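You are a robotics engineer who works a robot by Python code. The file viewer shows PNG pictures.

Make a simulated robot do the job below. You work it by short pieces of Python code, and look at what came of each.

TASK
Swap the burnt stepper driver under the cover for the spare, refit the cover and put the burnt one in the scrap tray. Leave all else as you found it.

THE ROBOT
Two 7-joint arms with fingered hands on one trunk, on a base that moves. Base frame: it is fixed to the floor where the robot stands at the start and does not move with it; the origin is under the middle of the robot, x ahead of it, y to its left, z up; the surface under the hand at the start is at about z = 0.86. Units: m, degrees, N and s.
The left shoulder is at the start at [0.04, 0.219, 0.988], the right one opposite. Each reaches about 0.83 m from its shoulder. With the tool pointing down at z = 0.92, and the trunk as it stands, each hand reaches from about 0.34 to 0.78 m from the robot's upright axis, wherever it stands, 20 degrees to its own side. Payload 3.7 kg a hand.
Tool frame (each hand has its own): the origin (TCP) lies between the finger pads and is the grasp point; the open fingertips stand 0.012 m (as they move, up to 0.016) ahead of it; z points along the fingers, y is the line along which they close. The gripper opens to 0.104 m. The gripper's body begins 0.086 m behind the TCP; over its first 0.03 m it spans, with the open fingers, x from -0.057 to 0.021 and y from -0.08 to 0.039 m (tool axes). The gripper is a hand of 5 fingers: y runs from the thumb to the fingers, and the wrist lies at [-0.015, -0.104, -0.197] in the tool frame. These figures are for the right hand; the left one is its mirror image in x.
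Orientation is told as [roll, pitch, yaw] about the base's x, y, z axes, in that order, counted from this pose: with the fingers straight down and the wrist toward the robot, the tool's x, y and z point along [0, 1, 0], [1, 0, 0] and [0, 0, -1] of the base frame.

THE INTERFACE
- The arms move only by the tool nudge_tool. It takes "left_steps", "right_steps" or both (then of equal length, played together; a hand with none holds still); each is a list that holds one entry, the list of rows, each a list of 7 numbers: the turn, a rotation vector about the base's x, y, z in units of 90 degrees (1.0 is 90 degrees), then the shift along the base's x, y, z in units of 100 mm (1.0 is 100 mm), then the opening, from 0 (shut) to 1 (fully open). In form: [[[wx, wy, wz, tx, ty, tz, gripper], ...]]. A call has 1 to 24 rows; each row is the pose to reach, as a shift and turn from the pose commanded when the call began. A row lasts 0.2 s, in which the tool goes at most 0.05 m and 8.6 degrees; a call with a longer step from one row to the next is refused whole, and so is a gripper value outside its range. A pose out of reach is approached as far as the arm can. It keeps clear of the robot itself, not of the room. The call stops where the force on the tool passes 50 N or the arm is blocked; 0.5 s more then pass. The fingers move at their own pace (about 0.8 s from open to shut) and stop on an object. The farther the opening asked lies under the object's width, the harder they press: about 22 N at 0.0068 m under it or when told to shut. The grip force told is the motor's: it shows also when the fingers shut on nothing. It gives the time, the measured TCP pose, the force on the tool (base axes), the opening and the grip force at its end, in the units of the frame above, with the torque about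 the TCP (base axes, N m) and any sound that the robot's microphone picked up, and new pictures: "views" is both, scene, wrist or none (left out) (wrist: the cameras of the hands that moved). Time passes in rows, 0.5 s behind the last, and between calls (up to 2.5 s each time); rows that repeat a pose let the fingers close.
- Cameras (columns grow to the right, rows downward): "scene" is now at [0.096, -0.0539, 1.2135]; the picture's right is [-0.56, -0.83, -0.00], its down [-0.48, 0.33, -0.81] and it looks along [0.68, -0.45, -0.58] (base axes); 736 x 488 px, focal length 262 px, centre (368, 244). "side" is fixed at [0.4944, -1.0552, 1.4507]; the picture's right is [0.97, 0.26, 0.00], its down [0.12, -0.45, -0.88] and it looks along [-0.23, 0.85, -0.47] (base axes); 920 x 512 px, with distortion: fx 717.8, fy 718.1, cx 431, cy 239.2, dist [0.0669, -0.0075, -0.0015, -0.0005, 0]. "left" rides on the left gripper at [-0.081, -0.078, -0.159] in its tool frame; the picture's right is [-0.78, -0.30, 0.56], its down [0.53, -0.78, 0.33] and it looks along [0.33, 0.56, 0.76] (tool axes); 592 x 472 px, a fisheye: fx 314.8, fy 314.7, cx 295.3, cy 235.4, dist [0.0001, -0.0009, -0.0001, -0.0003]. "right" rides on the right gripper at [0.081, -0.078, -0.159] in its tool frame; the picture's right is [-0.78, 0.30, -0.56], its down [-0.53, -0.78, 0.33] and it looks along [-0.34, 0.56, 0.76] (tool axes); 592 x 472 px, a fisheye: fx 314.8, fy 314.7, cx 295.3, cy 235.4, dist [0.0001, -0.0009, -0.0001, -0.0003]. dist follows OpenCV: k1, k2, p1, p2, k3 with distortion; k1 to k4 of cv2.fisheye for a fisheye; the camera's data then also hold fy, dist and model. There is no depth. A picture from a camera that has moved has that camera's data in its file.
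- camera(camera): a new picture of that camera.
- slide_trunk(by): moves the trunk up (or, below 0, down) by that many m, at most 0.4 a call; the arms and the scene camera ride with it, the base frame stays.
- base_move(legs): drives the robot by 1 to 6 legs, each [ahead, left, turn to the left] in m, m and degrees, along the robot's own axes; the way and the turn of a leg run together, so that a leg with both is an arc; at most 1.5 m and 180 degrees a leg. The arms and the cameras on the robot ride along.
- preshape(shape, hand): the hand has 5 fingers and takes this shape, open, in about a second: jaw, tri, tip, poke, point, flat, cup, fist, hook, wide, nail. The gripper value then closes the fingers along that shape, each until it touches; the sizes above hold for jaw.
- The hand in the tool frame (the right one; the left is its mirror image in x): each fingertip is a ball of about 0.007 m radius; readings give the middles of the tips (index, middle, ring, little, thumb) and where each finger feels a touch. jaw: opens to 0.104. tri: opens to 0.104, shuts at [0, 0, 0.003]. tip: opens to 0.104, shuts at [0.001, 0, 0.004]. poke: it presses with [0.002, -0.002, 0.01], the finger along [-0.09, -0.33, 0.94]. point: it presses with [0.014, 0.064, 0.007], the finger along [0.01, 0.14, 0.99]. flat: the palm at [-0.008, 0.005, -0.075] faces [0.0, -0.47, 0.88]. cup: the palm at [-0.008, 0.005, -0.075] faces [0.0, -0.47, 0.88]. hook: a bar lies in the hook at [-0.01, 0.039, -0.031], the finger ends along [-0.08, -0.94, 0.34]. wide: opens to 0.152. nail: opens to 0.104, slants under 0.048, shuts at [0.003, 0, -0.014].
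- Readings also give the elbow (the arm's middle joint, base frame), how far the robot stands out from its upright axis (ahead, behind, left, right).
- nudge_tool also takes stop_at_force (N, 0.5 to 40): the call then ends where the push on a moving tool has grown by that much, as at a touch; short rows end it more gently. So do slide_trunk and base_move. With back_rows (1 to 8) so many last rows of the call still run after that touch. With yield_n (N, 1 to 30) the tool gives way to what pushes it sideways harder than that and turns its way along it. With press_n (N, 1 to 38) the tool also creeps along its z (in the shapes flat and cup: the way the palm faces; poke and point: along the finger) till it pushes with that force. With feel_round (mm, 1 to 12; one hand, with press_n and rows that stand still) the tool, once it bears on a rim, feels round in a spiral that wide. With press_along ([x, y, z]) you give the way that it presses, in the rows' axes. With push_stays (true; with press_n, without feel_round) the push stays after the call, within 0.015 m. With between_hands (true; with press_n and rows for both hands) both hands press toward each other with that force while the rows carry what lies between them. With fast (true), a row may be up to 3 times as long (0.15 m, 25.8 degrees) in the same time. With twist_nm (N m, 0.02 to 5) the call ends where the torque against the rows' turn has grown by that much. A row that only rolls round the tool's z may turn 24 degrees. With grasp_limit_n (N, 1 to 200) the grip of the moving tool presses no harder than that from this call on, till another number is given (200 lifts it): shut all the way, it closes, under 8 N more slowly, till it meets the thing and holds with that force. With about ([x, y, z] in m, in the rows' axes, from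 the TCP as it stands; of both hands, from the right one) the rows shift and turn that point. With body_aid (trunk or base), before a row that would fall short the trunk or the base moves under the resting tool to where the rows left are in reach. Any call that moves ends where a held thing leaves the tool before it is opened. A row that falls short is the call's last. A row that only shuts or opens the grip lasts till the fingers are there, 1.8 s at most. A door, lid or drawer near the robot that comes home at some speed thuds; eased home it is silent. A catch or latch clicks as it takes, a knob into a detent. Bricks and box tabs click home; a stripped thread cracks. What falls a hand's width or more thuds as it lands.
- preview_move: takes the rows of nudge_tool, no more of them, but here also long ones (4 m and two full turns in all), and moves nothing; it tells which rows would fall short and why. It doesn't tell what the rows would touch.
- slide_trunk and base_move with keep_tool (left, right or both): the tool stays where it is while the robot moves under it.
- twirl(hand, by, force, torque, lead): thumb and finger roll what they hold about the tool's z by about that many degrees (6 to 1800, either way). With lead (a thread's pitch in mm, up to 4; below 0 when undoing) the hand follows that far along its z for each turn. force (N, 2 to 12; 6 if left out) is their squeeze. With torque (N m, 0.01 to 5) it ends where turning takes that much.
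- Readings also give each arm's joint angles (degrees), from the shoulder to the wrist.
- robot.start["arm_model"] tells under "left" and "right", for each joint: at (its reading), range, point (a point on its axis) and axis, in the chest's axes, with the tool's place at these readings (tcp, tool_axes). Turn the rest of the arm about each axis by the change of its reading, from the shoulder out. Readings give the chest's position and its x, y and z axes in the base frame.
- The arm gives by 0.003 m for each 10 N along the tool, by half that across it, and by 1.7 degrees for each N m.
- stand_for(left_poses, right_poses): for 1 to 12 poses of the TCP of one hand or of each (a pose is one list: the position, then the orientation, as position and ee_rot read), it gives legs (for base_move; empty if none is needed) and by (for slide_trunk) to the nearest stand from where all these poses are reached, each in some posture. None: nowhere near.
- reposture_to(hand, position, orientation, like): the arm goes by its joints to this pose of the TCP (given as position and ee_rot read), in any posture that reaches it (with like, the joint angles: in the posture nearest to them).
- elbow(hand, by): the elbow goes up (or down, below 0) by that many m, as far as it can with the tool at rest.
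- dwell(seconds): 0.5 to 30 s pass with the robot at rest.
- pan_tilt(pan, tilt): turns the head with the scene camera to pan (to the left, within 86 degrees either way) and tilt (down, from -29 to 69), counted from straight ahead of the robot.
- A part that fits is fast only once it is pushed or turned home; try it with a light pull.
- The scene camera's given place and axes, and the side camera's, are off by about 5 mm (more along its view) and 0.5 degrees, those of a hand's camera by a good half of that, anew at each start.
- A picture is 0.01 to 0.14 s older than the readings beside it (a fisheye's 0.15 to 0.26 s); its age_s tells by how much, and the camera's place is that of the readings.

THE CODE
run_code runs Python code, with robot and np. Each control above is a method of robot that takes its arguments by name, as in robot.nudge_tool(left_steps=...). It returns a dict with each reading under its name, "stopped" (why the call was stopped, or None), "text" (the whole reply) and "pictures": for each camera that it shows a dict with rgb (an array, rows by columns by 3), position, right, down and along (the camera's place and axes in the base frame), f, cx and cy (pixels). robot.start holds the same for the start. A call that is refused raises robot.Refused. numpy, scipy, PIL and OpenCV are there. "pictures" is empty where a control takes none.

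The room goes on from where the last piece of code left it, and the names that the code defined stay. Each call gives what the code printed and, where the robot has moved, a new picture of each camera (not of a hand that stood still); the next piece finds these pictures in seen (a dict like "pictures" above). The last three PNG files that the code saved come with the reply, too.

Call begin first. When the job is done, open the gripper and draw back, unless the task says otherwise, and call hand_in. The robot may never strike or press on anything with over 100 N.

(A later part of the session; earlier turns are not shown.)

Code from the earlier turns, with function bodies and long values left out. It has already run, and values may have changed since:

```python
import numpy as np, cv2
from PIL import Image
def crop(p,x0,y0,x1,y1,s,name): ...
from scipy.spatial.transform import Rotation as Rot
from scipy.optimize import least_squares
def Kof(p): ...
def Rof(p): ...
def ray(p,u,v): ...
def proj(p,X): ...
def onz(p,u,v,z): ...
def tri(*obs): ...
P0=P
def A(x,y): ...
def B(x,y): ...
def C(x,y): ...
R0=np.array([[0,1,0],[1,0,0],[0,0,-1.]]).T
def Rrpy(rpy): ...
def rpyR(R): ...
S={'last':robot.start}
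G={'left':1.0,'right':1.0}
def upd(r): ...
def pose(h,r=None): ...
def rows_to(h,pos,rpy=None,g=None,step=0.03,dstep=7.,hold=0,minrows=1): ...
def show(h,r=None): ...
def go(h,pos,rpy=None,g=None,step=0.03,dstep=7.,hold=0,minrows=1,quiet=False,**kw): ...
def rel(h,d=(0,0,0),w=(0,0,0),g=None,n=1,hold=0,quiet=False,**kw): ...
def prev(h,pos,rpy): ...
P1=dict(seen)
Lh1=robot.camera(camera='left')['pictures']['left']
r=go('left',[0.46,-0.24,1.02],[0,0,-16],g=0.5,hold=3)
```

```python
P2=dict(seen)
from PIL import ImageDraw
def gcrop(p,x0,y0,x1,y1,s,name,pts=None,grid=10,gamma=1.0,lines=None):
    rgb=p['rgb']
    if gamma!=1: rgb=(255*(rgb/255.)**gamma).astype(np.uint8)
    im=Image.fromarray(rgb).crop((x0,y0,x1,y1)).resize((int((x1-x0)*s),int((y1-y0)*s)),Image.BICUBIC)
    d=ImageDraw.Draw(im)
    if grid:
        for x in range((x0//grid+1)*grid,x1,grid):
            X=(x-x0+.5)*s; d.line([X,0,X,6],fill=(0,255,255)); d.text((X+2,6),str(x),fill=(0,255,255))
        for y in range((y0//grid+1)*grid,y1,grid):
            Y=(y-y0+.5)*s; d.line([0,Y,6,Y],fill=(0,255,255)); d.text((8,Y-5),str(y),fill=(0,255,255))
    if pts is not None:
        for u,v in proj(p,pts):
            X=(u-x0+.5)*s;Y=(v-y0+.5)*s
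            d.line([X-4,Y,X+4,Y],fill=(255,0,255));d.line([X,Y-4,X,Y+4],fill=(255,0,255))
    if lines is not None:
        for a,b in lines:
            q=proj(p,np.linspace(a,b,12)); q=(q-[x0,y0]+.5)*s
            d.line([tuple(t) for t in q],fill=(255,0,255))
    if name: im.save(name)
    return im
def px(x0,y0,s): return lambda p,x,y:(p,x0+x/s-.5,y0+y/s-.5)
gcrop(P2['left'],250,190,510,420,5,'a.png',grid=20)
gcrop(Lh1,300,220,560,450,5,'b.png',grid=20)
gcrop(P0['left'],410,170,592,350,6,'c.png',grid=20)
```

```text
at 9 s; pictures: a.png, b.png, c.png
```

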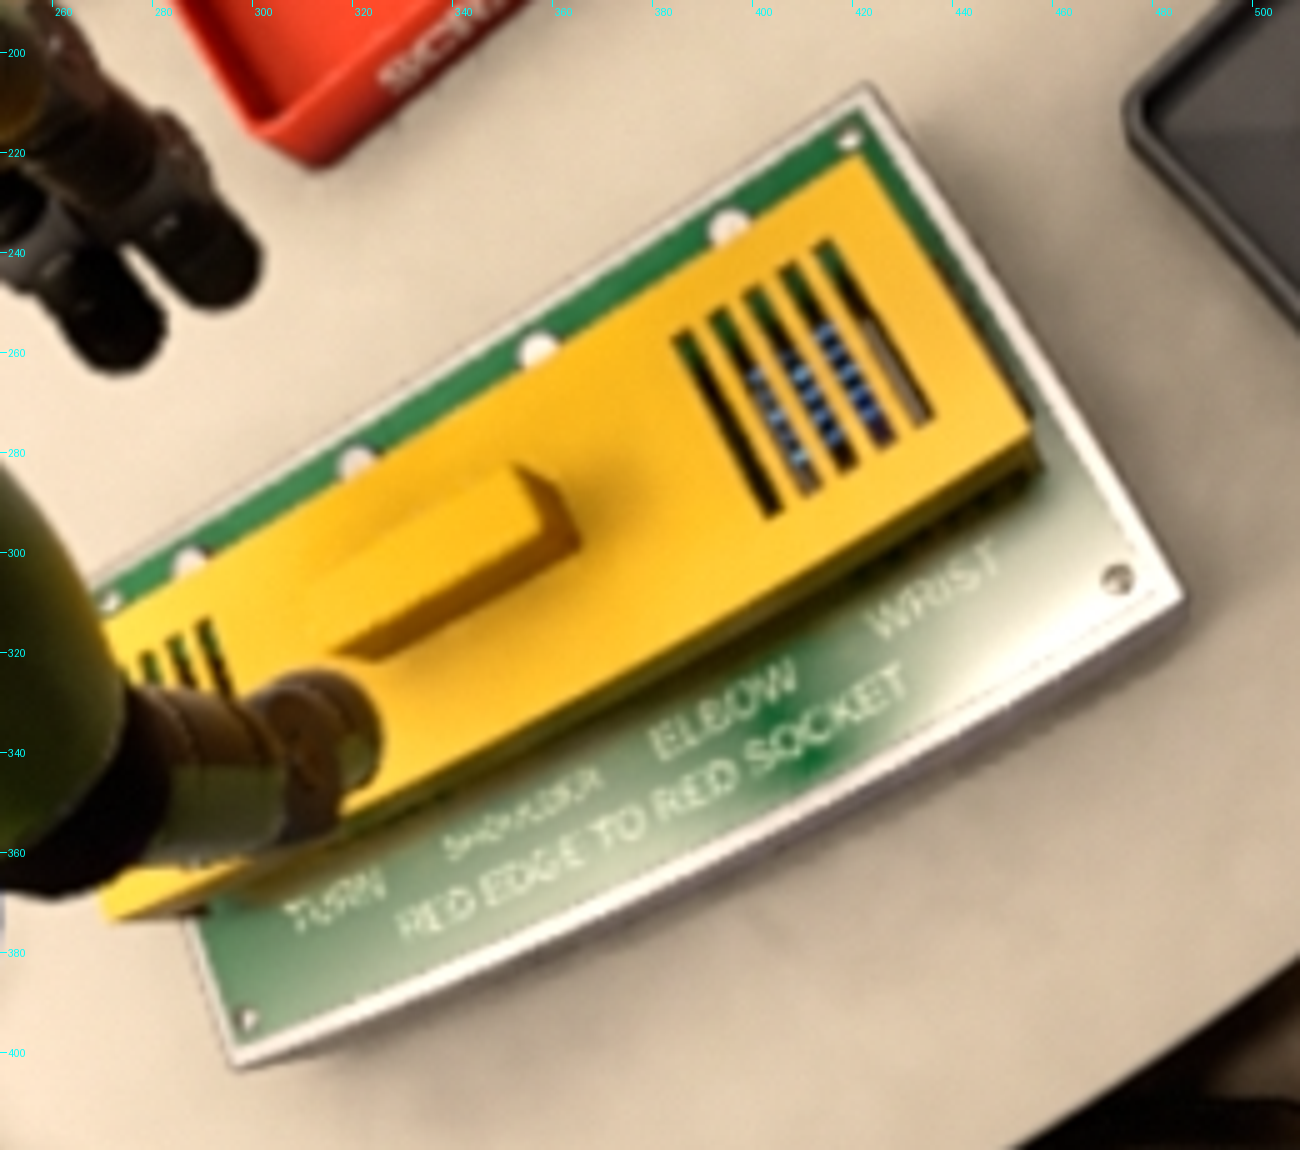

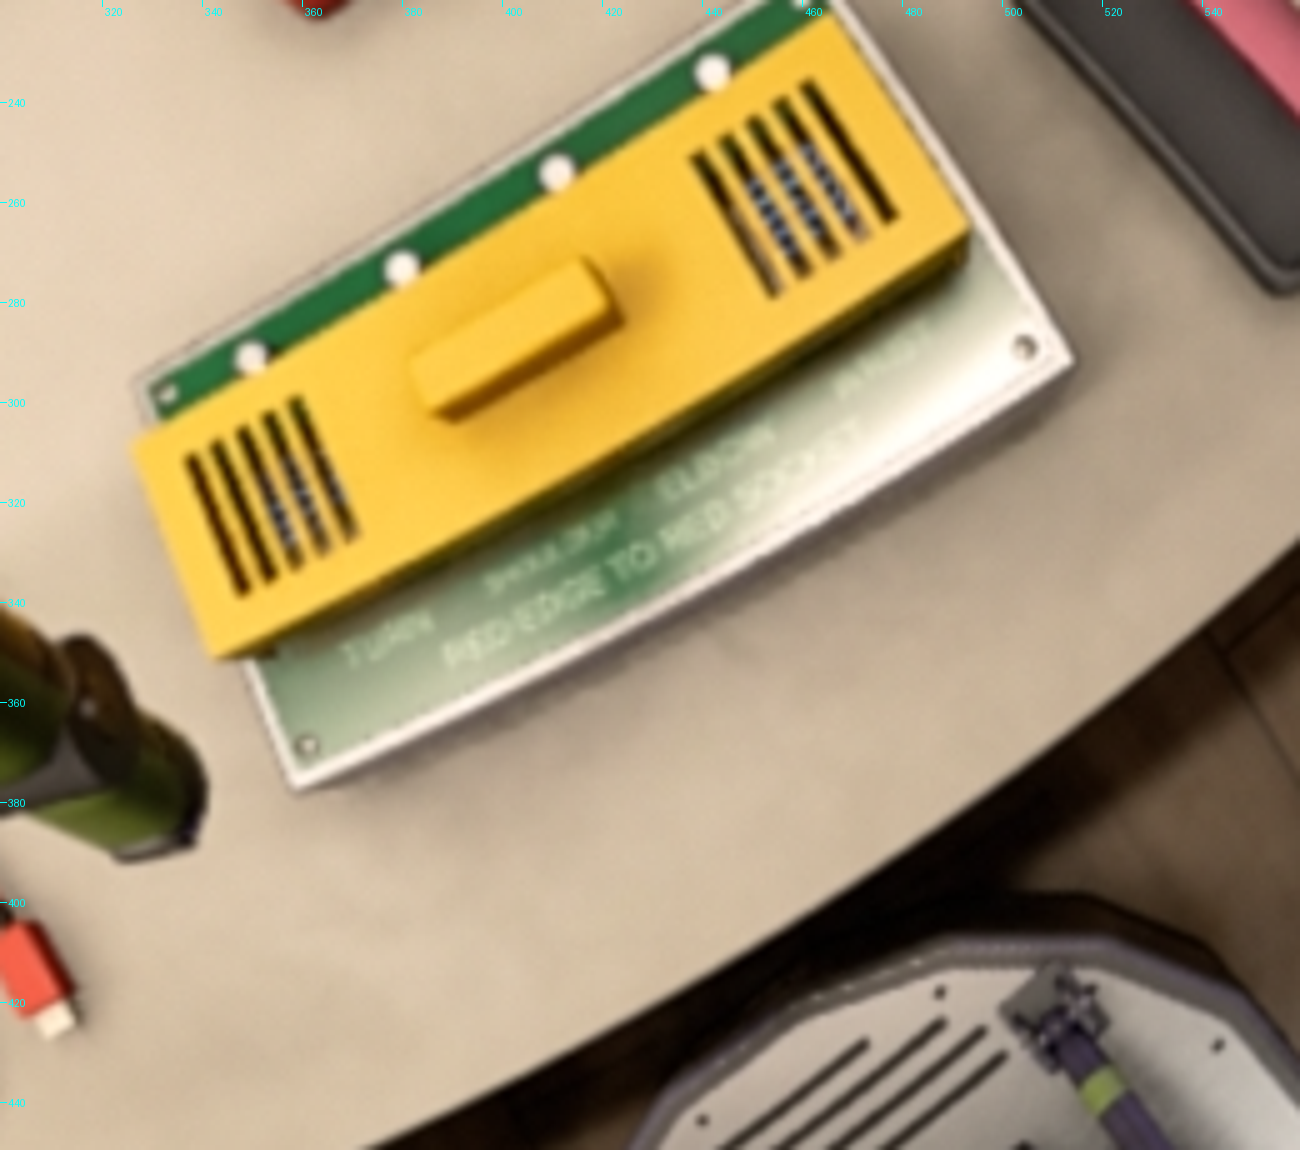

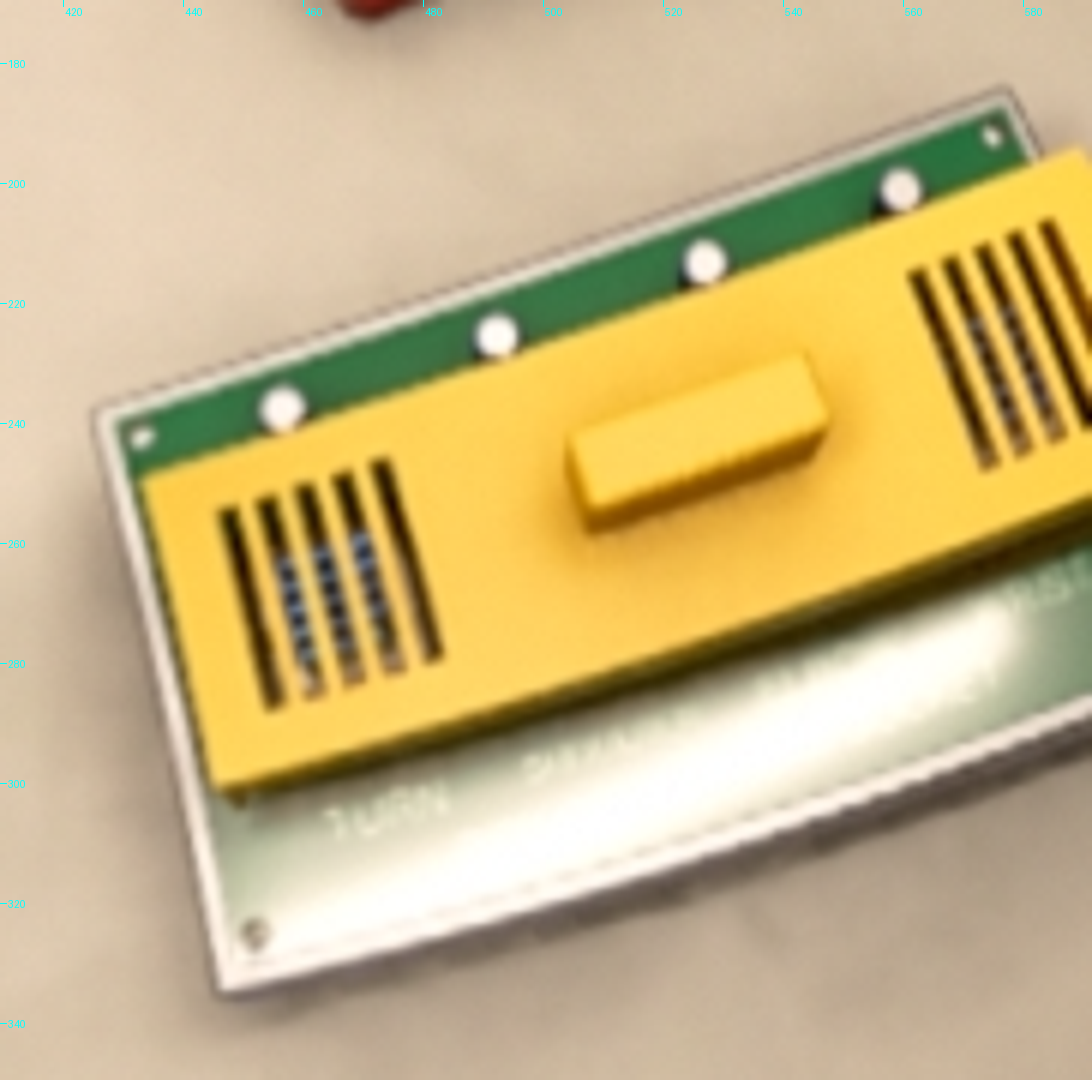

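```python
a=lambda x,y:px(250,190,5)(P2['left'],x,y)
b=lambda x,y:px(300,220,5)(Lh1,x,y)
c=lambda x,y:px(410,170,6)(P0['left'],x,y)
LO={'sNL':[a(246,1018),b(308,745),c(255,934)],'sNR':[a(1118,578),b(1025,347)],'sFL':[a(111,600),b(166,393),c(142,437)],'sFR':[a(850,138),c(992,135)],
'c1':[a(190,565),b(252,357),c(283,408)],'c2':[a(357,465),b(402,268),c(496,336)],'c3':[a(538,350),b(557,173),c(704,262)],'c4':[a(730,228),b(712,72),c(901,189)],
'cvNL':[a(107,921),b(215,659),c(219,793)],'cvNR':[a(1032,427),b(971,228)],'cvFL':[b(130,443),c(141,481)],'cvFR':[a(860,154),b(829,12),c(1078,147)],
'hNR':[a(542,527),b(608,303),c(828,416)],'hFR':[a(511,463),b(582,256),c(804,352)],'hNL':[a(328,653),b(430,412),c(590,508)],'hFL':[b(408,362),c(570,437)]}
XL={}
for k,v in LO.items():
    XL[k],e=tri(*v); print(k,XL[k],e)
cc=np.mean([XL[k] for k in ['cvNL','cvNR','cvFL','cvFR']],0); hc=np.mean([XL[k] for k in ['hNL','hNR','hFL','hFR']],0)
print(cc,hc)
for i,j in [('cvNR','cvNL'),('cvFR','cvFL'),('c4','c1'),('sNR','sNL'),('sFR','sFL')]:
    d=XL[j]-XL[i]; print(np.linalg.norm(d),np.degrees(np.arctan2(d[1],d[0]))-90)
p,R=pose('left'); tips=np.array(S['last']['left_fingertips'])@R.T+p
gcrop(P2['left'],230,190,360,380,6,'a.png',pts=tips[[0,1,4]],gamma=0.6)
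```

```text
sNL [ 0.4484 -0.1311  0.8952] [0.6, 0.8, 0.2]
sNR [ 0.3959 -0.3148  0.8994] [0.5, 0.5]
sFL [ 0.545  -0.1585  0.8957] [0.8, 0.7, 0.1]
sFR [ 0.4933 -0.3423  0.8957] [0.2, 0.2]
c1 [ 0.5295 -0.1845  0.9072] [0.6, 0.7, 0.1]
c2 [ 0.5175 -0.2269  0.9072] [0.5, 0.6, 0.1]
c3 [ 0.5054 -0.2694  0.9077] [0.9, 0.9, 0.1]
c4 [ 0.4932 -0.312   0.9082] [0.6, 0.6, 0.0]
cvNL [ 0.4684 -0.1392  0.9349] [1.2, 0.6, 0.6]
cvNR [ 0.4181 -0.3197  0.9331] [0.8, 0.8]
cvFL [ 0.5234 -0.1535  0.9328] [0.3, 0.3]
cvFR [ 0.472  -0.3346  0.9344] [0.3, 0.4, 0.1]
hNR [ 0.4591 -0.2556  0.9539] [0.2, 0.6, 0.5]
hFR [ 0.47   -0.2586  0.9546] [0.6, 0.7, 0.2]
hNL [ 0.4704 -0.2142  0.9521] [0.4, 0.6, 0.2]
hFL [ 0.4818 -0.2178  0.9516] [0.4, 0.4]
[ 0.4705 -0.2367  0.9338] [ 0.4703 -0.2366  0.953 ]
0.18738445483302205 -15.58131590577203
0.18833816650074445 -15.830813842625261
0.13259340261874145 -15.888870451496928
0.1910687971191357 -15.938247843412029
0.19101015789701256 -15.69756209082992
at 9 s; pictures: a.png
```

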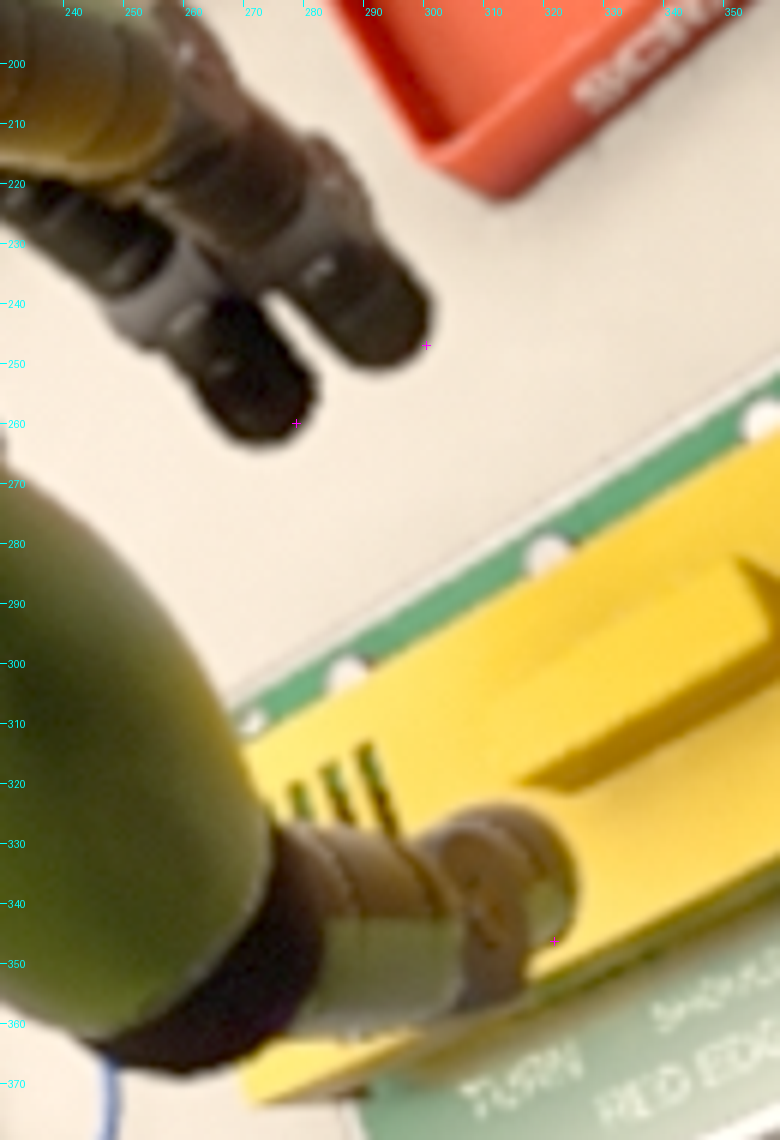

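```python
def snap(h):
    r=robot.camera(camera=h); p=dict(r['pictures'][h]); 
    if 'left_position' in r: S['last']=r
    if h in('left','right'):
        p['tcp'],p['Rt']=pose(h); p['tips']=np.array(S['last'][h+'_fingertips'])
    return p
r=robot.camera(camera='left'); print(r.keys()); print(r['text'])
LV=[]
poses=[([0.46,-0.24,1.02],[0,0,-16]),([0.46,-0.18,1.00],[0,0,-50]),([0.50,-0.14,1.02],[0,0,-80]),([0.46,-0.16,1.04],[-20,0,-45]),([0.48,-0.16,1.04],[0,-20,-30]),([0.46,-0.2,1.04],[15,10,-10]),([0.46,-0.17,1.03],[0,0,25]),([0.47,-0.17,1.05],[-20,-15,10])]
for ps,rp in poses:
    t=robot.preview_move(left_steps=[rows_to('left',ps,rp,step=0.05,dstep=10)])['text']
    print(ps,rp,t.split('\n')[0])
```

```text
dict_keys(['stopped', 'text', 'taken', 'pictures'])
taken
[0.46, -0.24, 1.02] [0, 0, -16] every row is in reach
[0.46, -0.18, 1.0] [0, 0, -50] every row is in reach
[0.5, -0.14, 1.02] [0, 0, -80] every row is in reach
[0.46, -0.16, 1.04] [-20, 0, -45] every row is in reach
[0.48, -0.16, 1.04] [0, -20, -30] every row is in reach
[0.46, -0.2, 1.04] [15, 10, -10] left hand would fall short: row 2 (row 2: joint 2 at its end (1 is at the shoulder); short by 0.023 m and 10.0 degrees; no clear posture reaches the last pose from here; it does with the base 0.0 m ahead and -0.1 to the left; it does with the tool turned by [-3.0, -14.0, -4.0] degrees about the base axes; with body_aid the robot looks for a place from which the rows are in reach)
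[0.46, -0.17, 1.03] [0, 0, 25] every row is in reach
[0.47, -0.17, 1.05] [-20, -15, 10] every row is in reach
at 9 s; pictures: scene, side
```

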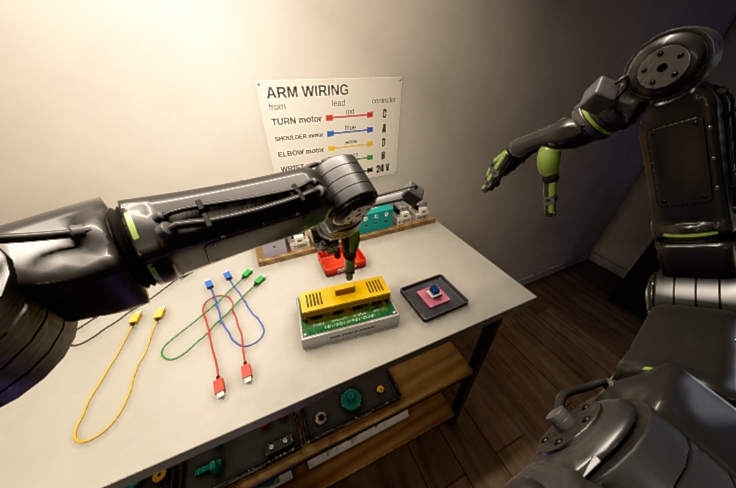

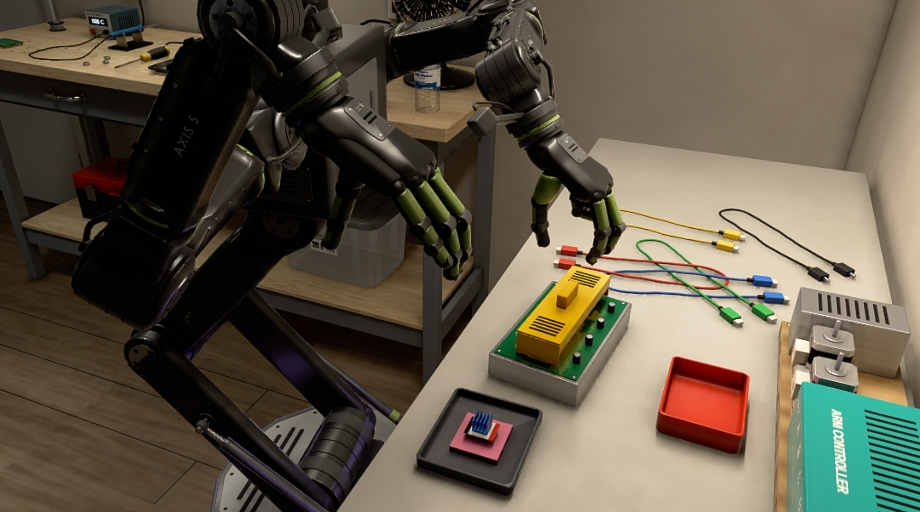

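```python
def snap(h,settle=0.6):
    if settle: upd(robot.dwell(seconds=settle))
    r=robot.camera(camera=h); p=dict(r['pictures'][h])
    if h in('left','right'):
        p['tcp'],p['Rt']=pose(h); p['tips']=np.array(S['last'][h+'_fingertips'])
    return p
poses=[([0.46,-0.24,1.02],[0,0,-16]),([0.46,-0.18,1.00],[0,0,-50]),([0.50,-0.14,1.02],[0,0,-80]),([0.46,-0.16,1.04],[-20,0,-45]),([0.48,-0.16,1.04],[0,-20,-30]),([0.47,-0.17,1.05],[-20,-15,10]),([0.46,-0.17,1.03],[0,0,25]),([0.45,-0.17,0.99],[0,0,-10])]
for ps,rp in poses:
    r=go('left',ps,rp,hold=2)
    if r['stopped']: break
    p=snap('left'); LV.append(p)
    print('  mount',p['Rt'].T@(p['position']-p['tcp']),(p['Rt'].T@Rof(p))[:,2])
def sheet(vs,name,n=3):
    h,w=vs[0]['rgb'].shape[:2]; m=(len(vs)+n-1)//n
    im=Image.new('RGB',(w*n,h*m))
    for i,v in enumerate(vs): im.paste(Image.fromarray(v['rgb']),((i%n)*w,(i//n)*h))
    im.save(name)
sheet(LV,'a.png')
```

```text
left pos [0.46, -0.2386, 1.021] rot [0.2, 0.0, -15.7] F [0.2, 0.0, -0.7] T [-0.04, -0.02, 0.02] open 0.0515 gf 0.0 stop None
  mount [-0.0803 -0.0768 -0.1597] [0.3331 0.557  0.7609]
left pos [0.4612, -0.1819, 1.0007] rot [0.0, 0.1, -50.1] F [0.3, -0.5, 0.0] T [0.04, 0.0, 0.02] open 0.0515 gf 0.1 stop None
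  mount [-0.0791 -0.0773 -0.1603] [0.3331 0.5554 0.7619]
left pos [0.4993, -0.1397, 1.0203] rot [-0.3, 0.0, -80.4] F [0.1, 0.2, -0.5] T [0.05, 0.01, 0.04] open 0.0515 gf 0.0 stop None
  mount [-0.0812 -0.0785 -0.1594] [0.3345 0.5579 0.7594]
left pos [0.4604, -0.158, 1.0413] rot [-19.7, -0.2, -44.5] F [0.0, -0.4, -1.0] T [-0.03, 0.02, 0.01] open 0.0515 gf 0.2 stop None
  mount [-0.0816 -0.0787 -0.1587] [0.3343 0.557  0.7603]
left pos [0.48, -0.1617, 1.0374] rot [-0.4, -20.0, -30.1] F [0.7, 0.8, -0.1] T [-0.03, -0.01, 0.04] open 0.0515 gf 0.1 stop None
  mount [-0.0799 -0.0781 -0.1599] [0.3336 0.5575 0.7602]
left pos [0.4702, -0.1676, 1.0511] rot [-19.8, -15.1, 10.0] F [0.0, 0.5, 1.0] T [0.0, 0.01, 0.02] open 0.0515 gf 0.1 stop None
  mount [-0.0824 -0.0768 -0.1586] [0.3382 0.5566 0.7589]
left pos [0.4593, -0.171, 1.0292] rot [-0.3, -0.1, 25.1] F [-1.0, 0.4, 0.6] T [-0.01, 0.03, 0.02] open 0.0515 gf 0.1 stop None
  mount [-0.0815 -0.0763 -0.1612] [0.3314 0.5563 0.762 ]
left pos [0.4493, -0.171, 0.9915] rot [0.4, 0.0, -10.0] F [-0.7, -0.3, -0.2] T [-0.02, 0.02, -0.01] open 0.0515 gf 0.2 stop None
  mount [-0.0809 -0.0781 -0.1587] [0.3312 0.5574 0.7613]
at 26 s; pictures: scene, left, side, a.png
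```

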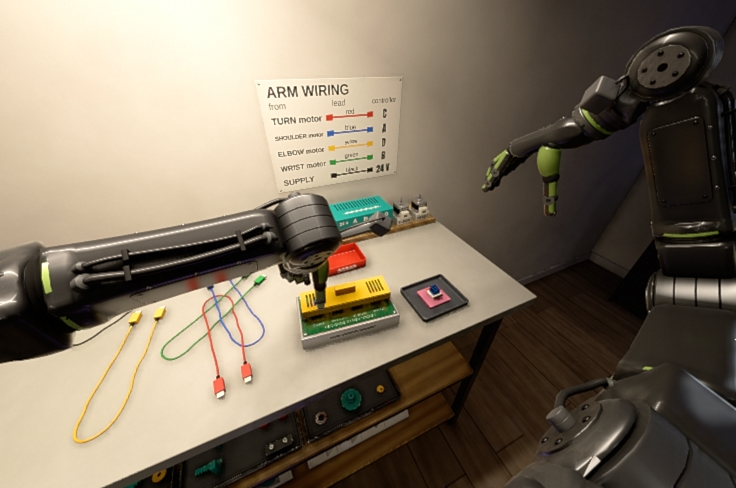

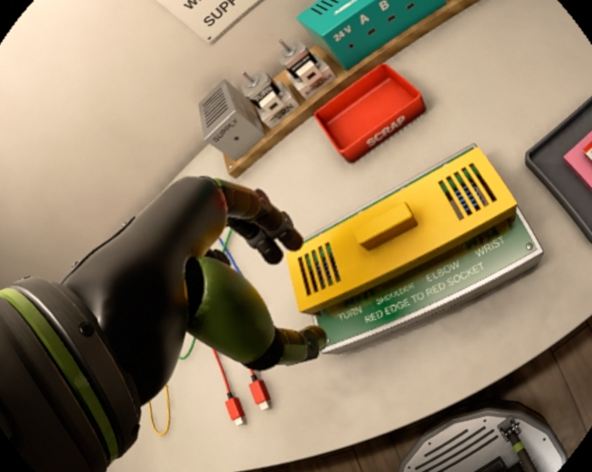

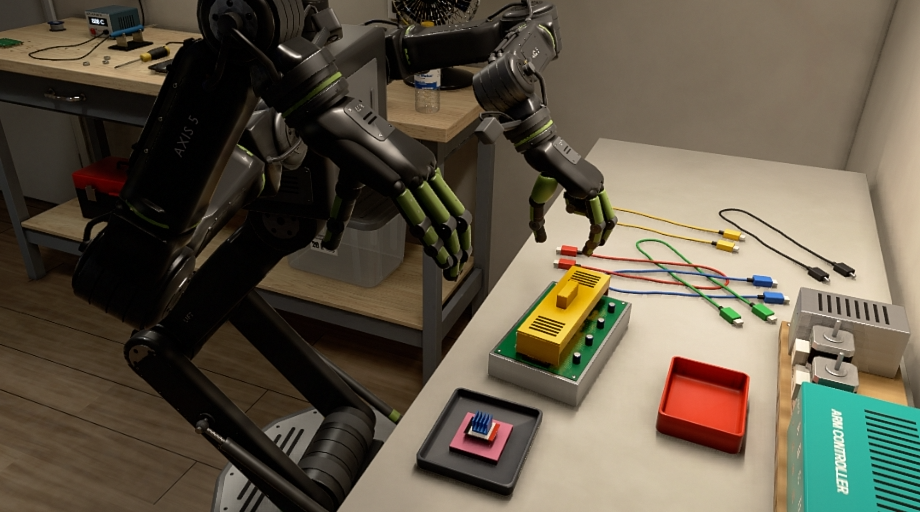

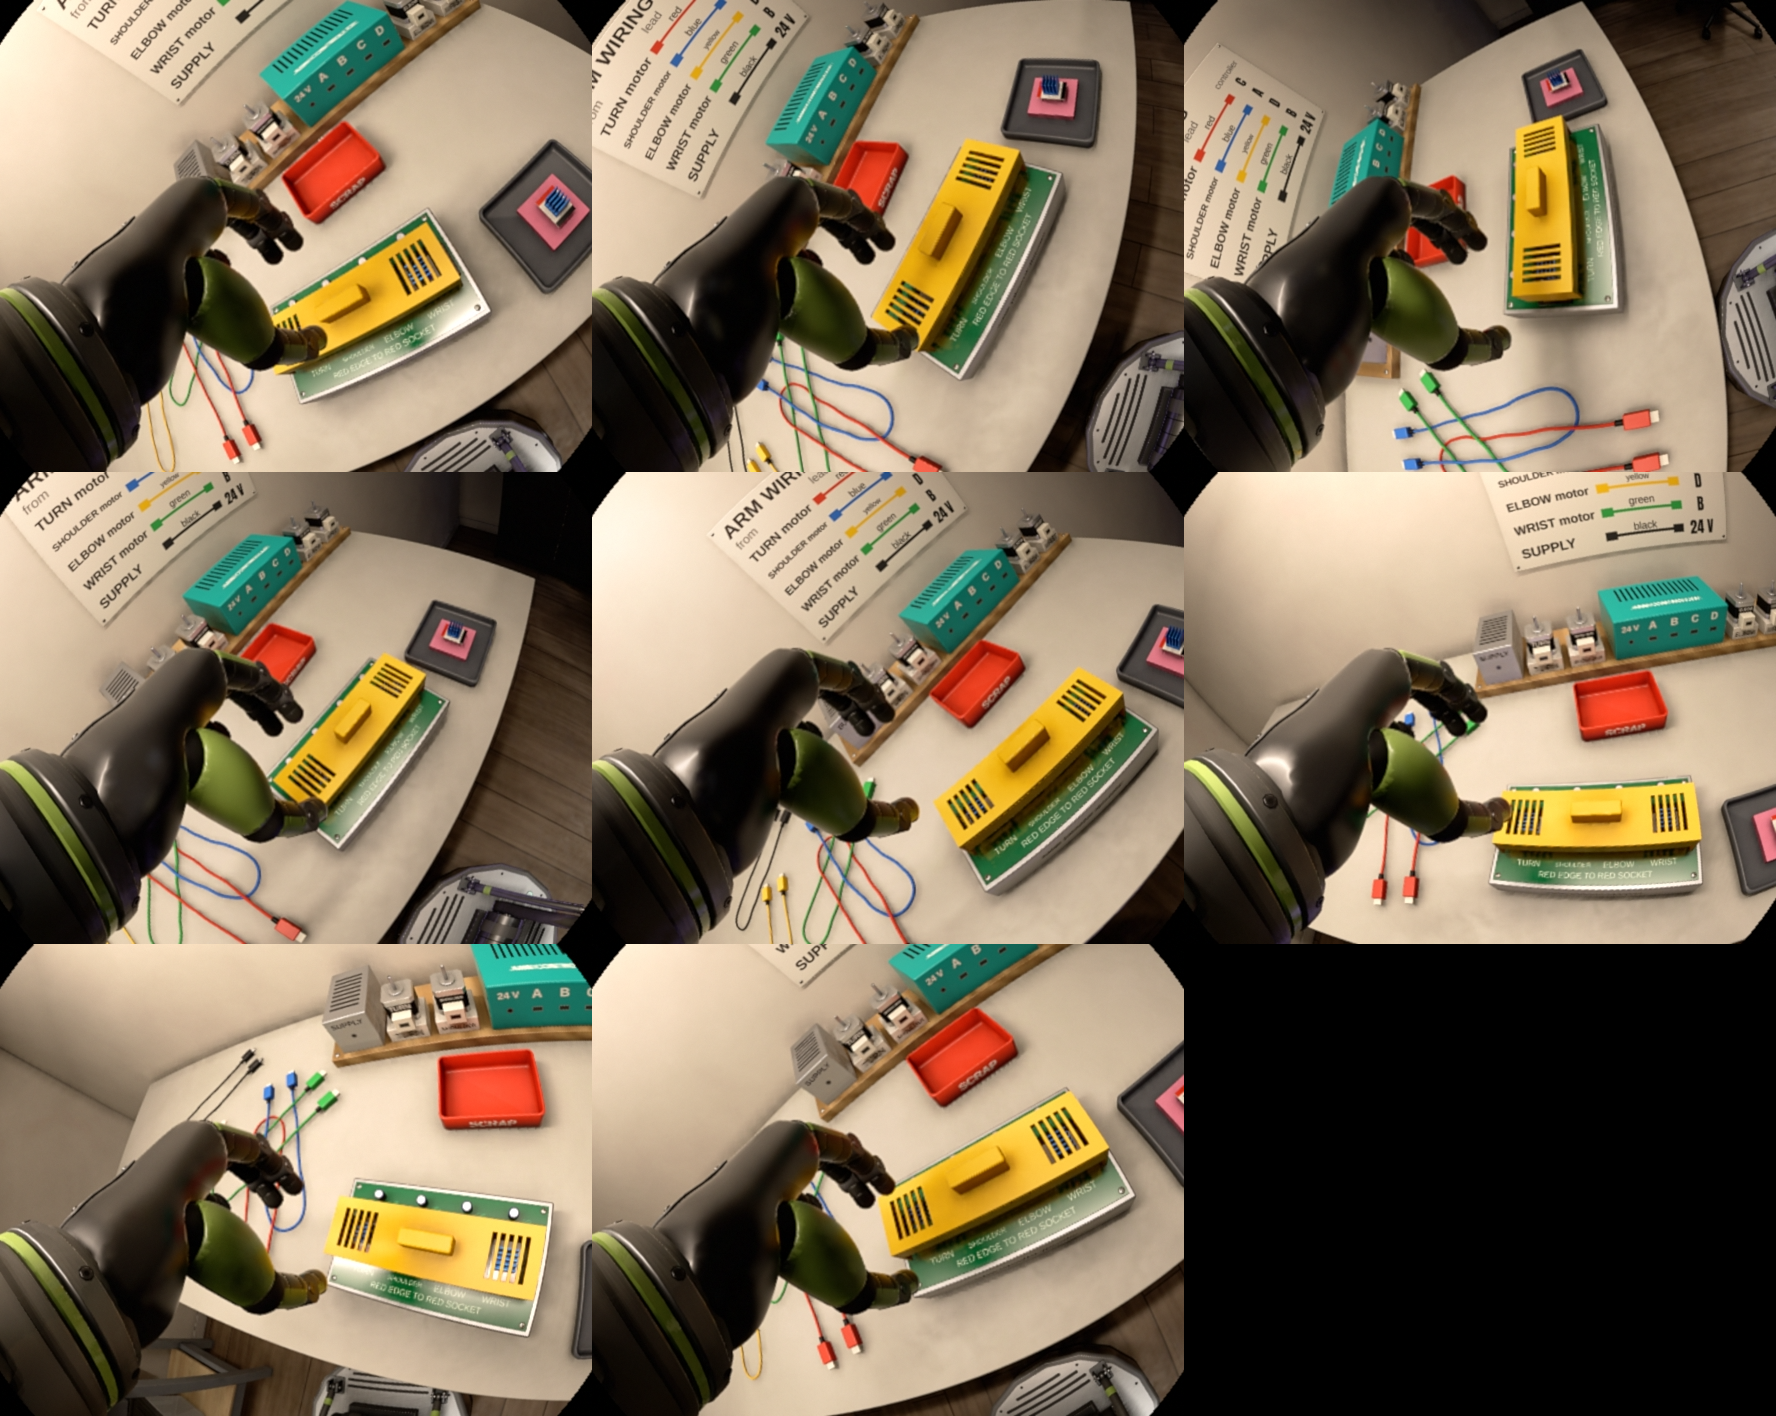

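```python
go('left',[0.47,0.05,1.08],[0,0,-16])
r=upd(robot.preshape(shape='tip',hand='right')); print(r['right_fingertips'])
RV=[]
poses=[([0.38,-0.44,1.02],[0,0,0]),([0.44,-0.32,1.01],[0,0,-16]),([0.44,-0.33,1.00],[0,0,25]),([0.44,-0.34,1.01],[0,0,70]),([0.42,-0.36,1.02],[20,0,45]),([0.45,-0.33,1.03],[0,-20,10]),([0.44,-0.33,1.03],[15,-15,-25]),([0.42,-0.33,1.02],[0,0,-55]),([0.41,-0.42,0.99],[0,0,-16])]
for ps,rp in poses:
    t=robot.preview_move(right_steps=[rows_to('right',ps,rp,step=0.05,dstep=10)])['text'].split('\n')[0]
    if 'every row' not in t: print('skip',ps,rp,t); continue
    r=go('right',ps,rp,g=0.4,hold=2)
    if r['stopped']: break
    p=snap('right'); RV.append(p)
    print('  mount',p['Rt'].T@(p['position']-p['tcp']),(p['Rt'].T@Rof(p))[:,2],S['last']['right_joint angles'])
sheet(RV,'a.png')
print(S['last']['right_fingertips'])
```

```text
left pos [0.4706, 0.0501, 1.0796] rot [-0.3, 0.0, -16.0] F [0.5, 0.5, -1.5] T [0.04, -0.04, 0.03] open 0.0515 gf 0.0 stop None
[[-0.0002, 0.0587, 0.0018], [-0.0089, -0.0037, -0.0434], [-0.0245, -0.007, -0.0519], [-0.0353, -0.0093, -0.0549], [0.0001, -0.0584, 0.0016]]
right pos [0.3836, -0.4383, 1.0213] rot [-0.2, -0.3, -0.4] F [0.8, 0.9, 0.3] T [0.02, -0.02, -0.02] open 0.0411 gf 0.0 stop None
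  mount [ 0.0798 -0.0784 -0.1586] [-0.3322  0.5564  0.7616] [3.6, 72.4, 32.3, 118.6, 75.5, -94.7, 18.5]
right pos [0.4393, -0.3201, 1.0097] rot [-0.1, 0.0, -15.8] F [-0.2, 0.5, -0.5] T [-0.02, 0.0, -0.03] open 0.0415 gf 0.1 stop None
  mount [ 0.0808 -0.0776 -0.1589] [-0.3358  0.5548  0.7612] [-18.8, 120.9, 24.0, 124.9, 79.1, -60.2, 73.3]
right pos [0.44, -0.3314, 0.9993] rot [-0.1, 0.1, 24.8] F [0.0, 0.2, -0.9] T [-0.04, 0.01, -0.01] open 0.0415 gf 0.0 stop None
  mount [ 0.0805 -0.079  -0.1589] [-0.3342  0.5555  0.7614] [-18.4, 106.5, 24.2, 115.2, 101.2, -51.1, 8.0]
right pos [0.4394, -0.3405, 1.0102] rot [0.1, -0.1, 70.0] F [-0.5, 0.0, 0.1] T [-0.02, 0.01, 0.0] open 0.0415 gf 0.1 stop None
  mount [ 0.081  -0.0789 -0.1589] [-0.3318  0.555   0.7628] [-37.3, 111.6, 38.9, 93.7, 138.4, -67.5, -59.9]
right pos [0.4209, -0.3604, 1.018] rot [20.3, -0.2, 45.0] F [-0.2, -0.6, 0.5] T [0.02, -0.01, 0.0] open 0.0415 gf 0.0 stop None
  mount [ 0.0798 -0.0791 -0.1591] [-0.3337  0.5573  0.7603] [-32.5, 107.1, 33.5, 90.0, 141.9, -70.6, -35.8]
right pos [0.45, -0.3305, 1.0316] rot [0.1, -20.0, 9.6] F [0.4, -1.0, 0.5] T [0.02, -0.01, 0.0] open 0.0415 gf 0.1 stop None
  mount [ 0.0799 -0.079  -0.1583] [-0.3334  0.5563  0.7611] [-13.2, 87.4, 29.2, 129.4, 67.8, -54.9, 35.9]
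right pos [0.439, -0.3294, 1.0295] rot [14.9, -15.0, -25.0] F [0.3, -0.2, 0.3] T [-0.02, 0.01, -0.01] open 0.0415 gf 0.1 stop None
  mount [ 0.0794 -0.0783 -0.158 ] [-0.3328  0.5569  0.761 ] [-14.3, 96.9, 27.3, 136.1, 55.5, -68.2, 85.2]
right pos [0.4201, -0.3305, 1.0194] rot [0.2, 0.0, -54.8] F [-0.5, 0.1, 0.3] T [0.01, -0.01, 0.04] open 0.0415 gf 0.0 stop None
  mount [ 0.0807 -0.0776 -0.1598] [-0.3334  0.5576  0.7602] [-27.9, 128.7, 35.8, 123.9, 83.8, -85.5, 112.2]
right pos [0.4084, -0.4186, 0.9894] rot [-0.2, -0.1, -15.8] F [-0.4, 0.1, -0.5] T [0.03, 0.0, -0.01] open 0.0415 gf 0.0 stop None
  mount [ 0.0773 -0.0766 -0.1581] [-0.3317  0.5564  0.7618] [-7.7, 85.7, 25.3, 122.6, 68.8, -81.3, 46.1]
[[0.0013, 0.0278, 0.0047], [-0.009, -0.004, -0.047], [-0.0256, -0.0087, -0.0547], [-0.0365, -0.0096, -0.0626], [-0.0001, -0.0279, 0.0027]]
at 52 s; pictures: scene, right, left, side, a.png
```

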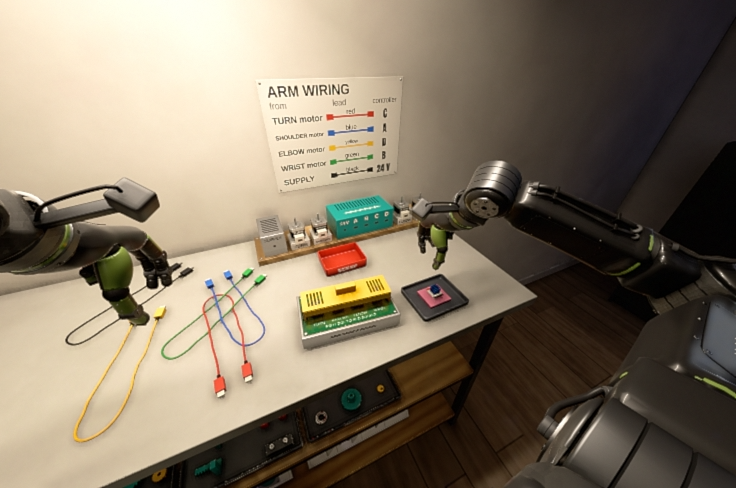

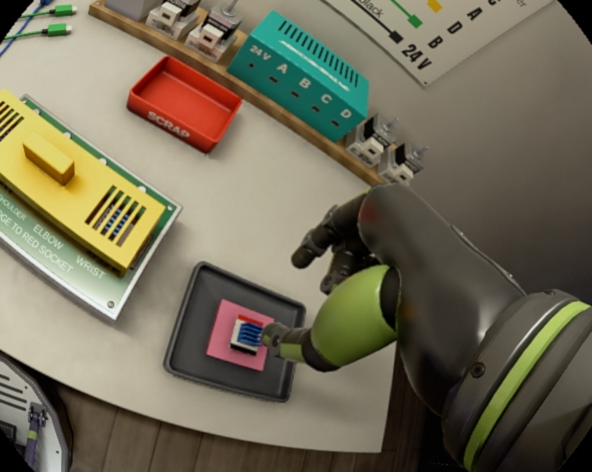

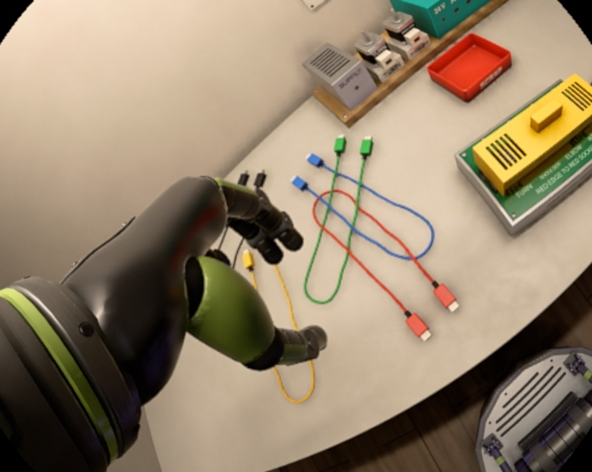

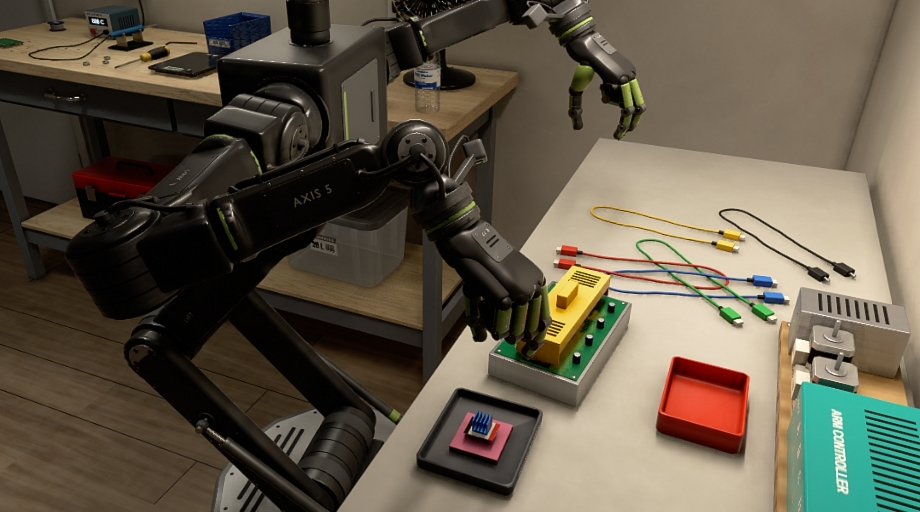

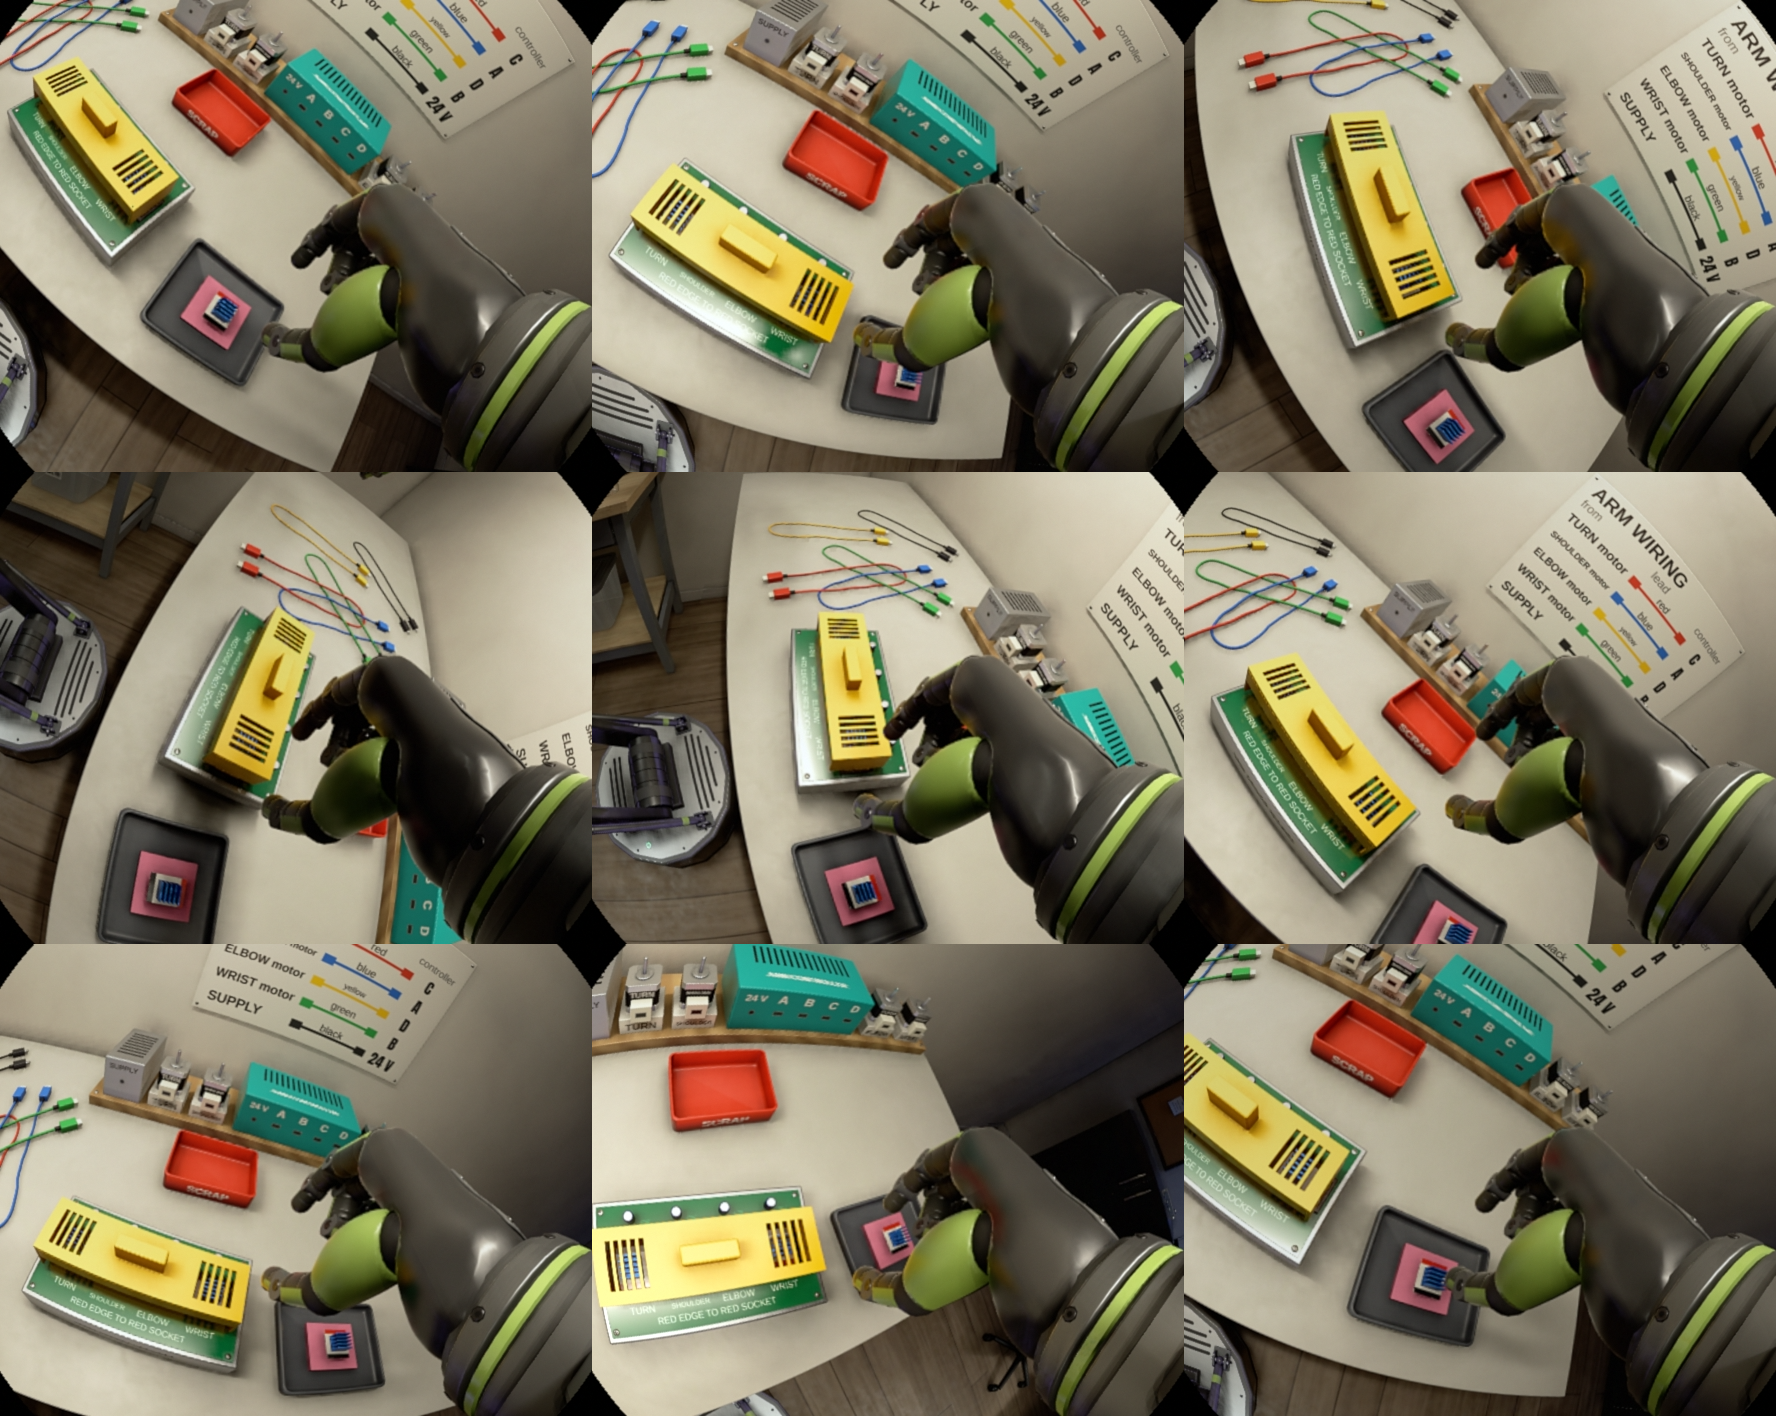

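```python
import time
t0=time.time()
def handmask(h):
    m=np.full((472,592),255,np.uint8)
    poly=np.array([(592,280),(520,275),(410,175),(365,180),(280,240),(240,330),(240,400),(330,385),(400,370),(440,472),(592,472)])
    if h=='left': poly=np.c_[591-poly[:,0],poly[:,1]]
    cv2.fillPoly(m,[poly.astype(np.int32)],0)
    yy,xx=np.mgrid[:472,:592]; m[np.hypot(xx-295,yy-235)>325]=0
    return m
sift=cv2.SIFT_create(nfeatures=2500,contrastThreshold=0.02,enable_precise_upscale=True)
def feats(p,h):
    g=cv2.cvtColor(p['rgb'],cv2.COLOR_RGB2GRAY)
    k,d=sift.detectAndCompute(g,handmask(h) if h in('left','right') else None)
    uv=np.array([q.pt for q in k]); d=np.sqrt(d/d.sum(1,keepdims=True))
    return uv,d.astype(np.float32)
def crays(p,uv):
    pt=np.array(uv,float).reshape(-1,1,2)
    if p.get('model')=='fisheye': n=cv2.fisheye.undistortPoints(pt,Kof(p),np.array(p['dist']))[:,0]
    else: n=cv2.undistortPoints(pt,Kof(p),np.array(p.get('dist',np.zeros(5))))[:,0]
    d=np.c_[n,np.ones(len(n))]; return d/np.linalg.norm(d,axis=1,keepdims=True)
V=[(p,'left') for p in LV+[Lh1,P0['left'],P1['left']]]+[(p,'right') for p in RV+[P0['right'],P1['right'],P2['right']]]
FE=[feats(p,h) for p,h in V]; CR=[crays(p,f[0]) for (p,h),f in zip(V,FE)]
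def orth(R):
    u,s,vt=np.linalg.svd(R); return u@vt
def pairtri(o1,d1,o2,d2):
    b=o2-o1; c=(d1*d2).sum(1); e=d1@b; f=d2@b; den=1-c*c+1e-12
    t1=(e-c*f)/den; t2=(c*e-f)/den
    X1=o1+d1*t1[:,None]; X2=o2+d2*t2[:,None]
    n=np.cross(d1,d2); n/=np.linalg.norm(n,axis=1,keepdims=True)+1e-12
    return (X1+X2)/2,(n@b)/np.sqrt(t1**2+t2**2),t1,t2
bf=cv2.BFMatcher()
M=[]
for i in range(len(V)):
    for j in range(i+1,len(V)):
        mm=bf.knnMatch(FE[i][1],FE[j][1],k=2)
        g=np.array([(a.queryIdx,a.trainIdx) for a,b in mm if a.distance<0.75*b.distance])
        if len(g)<5: continue
        d1=CR[i][g[:,0]]@Rof(V[i][0]).T; d2=CR[j][g[:,1]]@Rof(V[j][0]).T
        X,e,t1,t2=pairtri(V[i][0]['position'],d1,V[j][0]['position'],d2)
        ok=(abs(e)<0.03)&(t1>0.1)&(t2>0.1)&(X[:,2]>0.83)&(X[:,0]<1.0)&(X[:,0]>0.3)&(t1<1.0)
        if ok.sum()>=5: M.append((i,j,g[ok]))
print(len(M),sum(len(m[2]) for m in M),time.time()-t0)
def campose(p,m,v=None):
    R=orth(Rof(p)); o=p['position']+R@m[:3]; R=R@Rot.from_rotvec(m[3:]).as_matrix()
    if v is not None: o=o+v[:3]; R=Rot.from_rotvec(v[3:]).as_matrix()@R
    return o,R
def res(x,free=False,sp=0.0007,sr=0.002):
    cp=[campose(p,x[:6] if h=='left' else x[6:12],x[12+6*i:18+6*i] if free else None) for i,(p,h) in enumerate(V)]
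    out=[]
    for i,j,g in M:
        X,e,t1,t2=pairtri(cp[i][0],CR[i][g[:,0]]@cp[i][1].T,cp[j][0],CR[j][g[:,1]]@cp[j][1].T)
        out.append(e*315)
    if free: out.append((x[12:].reshape(-1,6)/([sp]*3+[sr]*3)).ravel()*0.3)
    return np.concatenate(out)
print('before',np.median(abs(res(np.zeros(12)))))
s=least_squares(res,np.zeros(12),loss='soft_l1',f_scale=0.5,x_scale=0.001)
s=least_squares(res,s.x,loss='cauchy',f_scale=0.5,x_scale=0.001)
print('after',np.median(abs(s.fun)),s.x[:3]*1000,np.degrees(s.x[3:6]),s.x[6:9]*1000,np.degrees(s.x[9:12]),time.time()-t0)
xm=s.x
```

```text
252 24346 12.796579599380493
before 1.1603852068390883
after 0.33993878761840834 [ 4.9049  1.9972 -4.4429] [-0.1338 -0.0536  0.102 ] [-0.4967 -0.7476 -5.5599] [ 0.1569  0.1648 -0.3581] 20.2921724319458
at 52 s; pictures: none, as the robot has not moved
```

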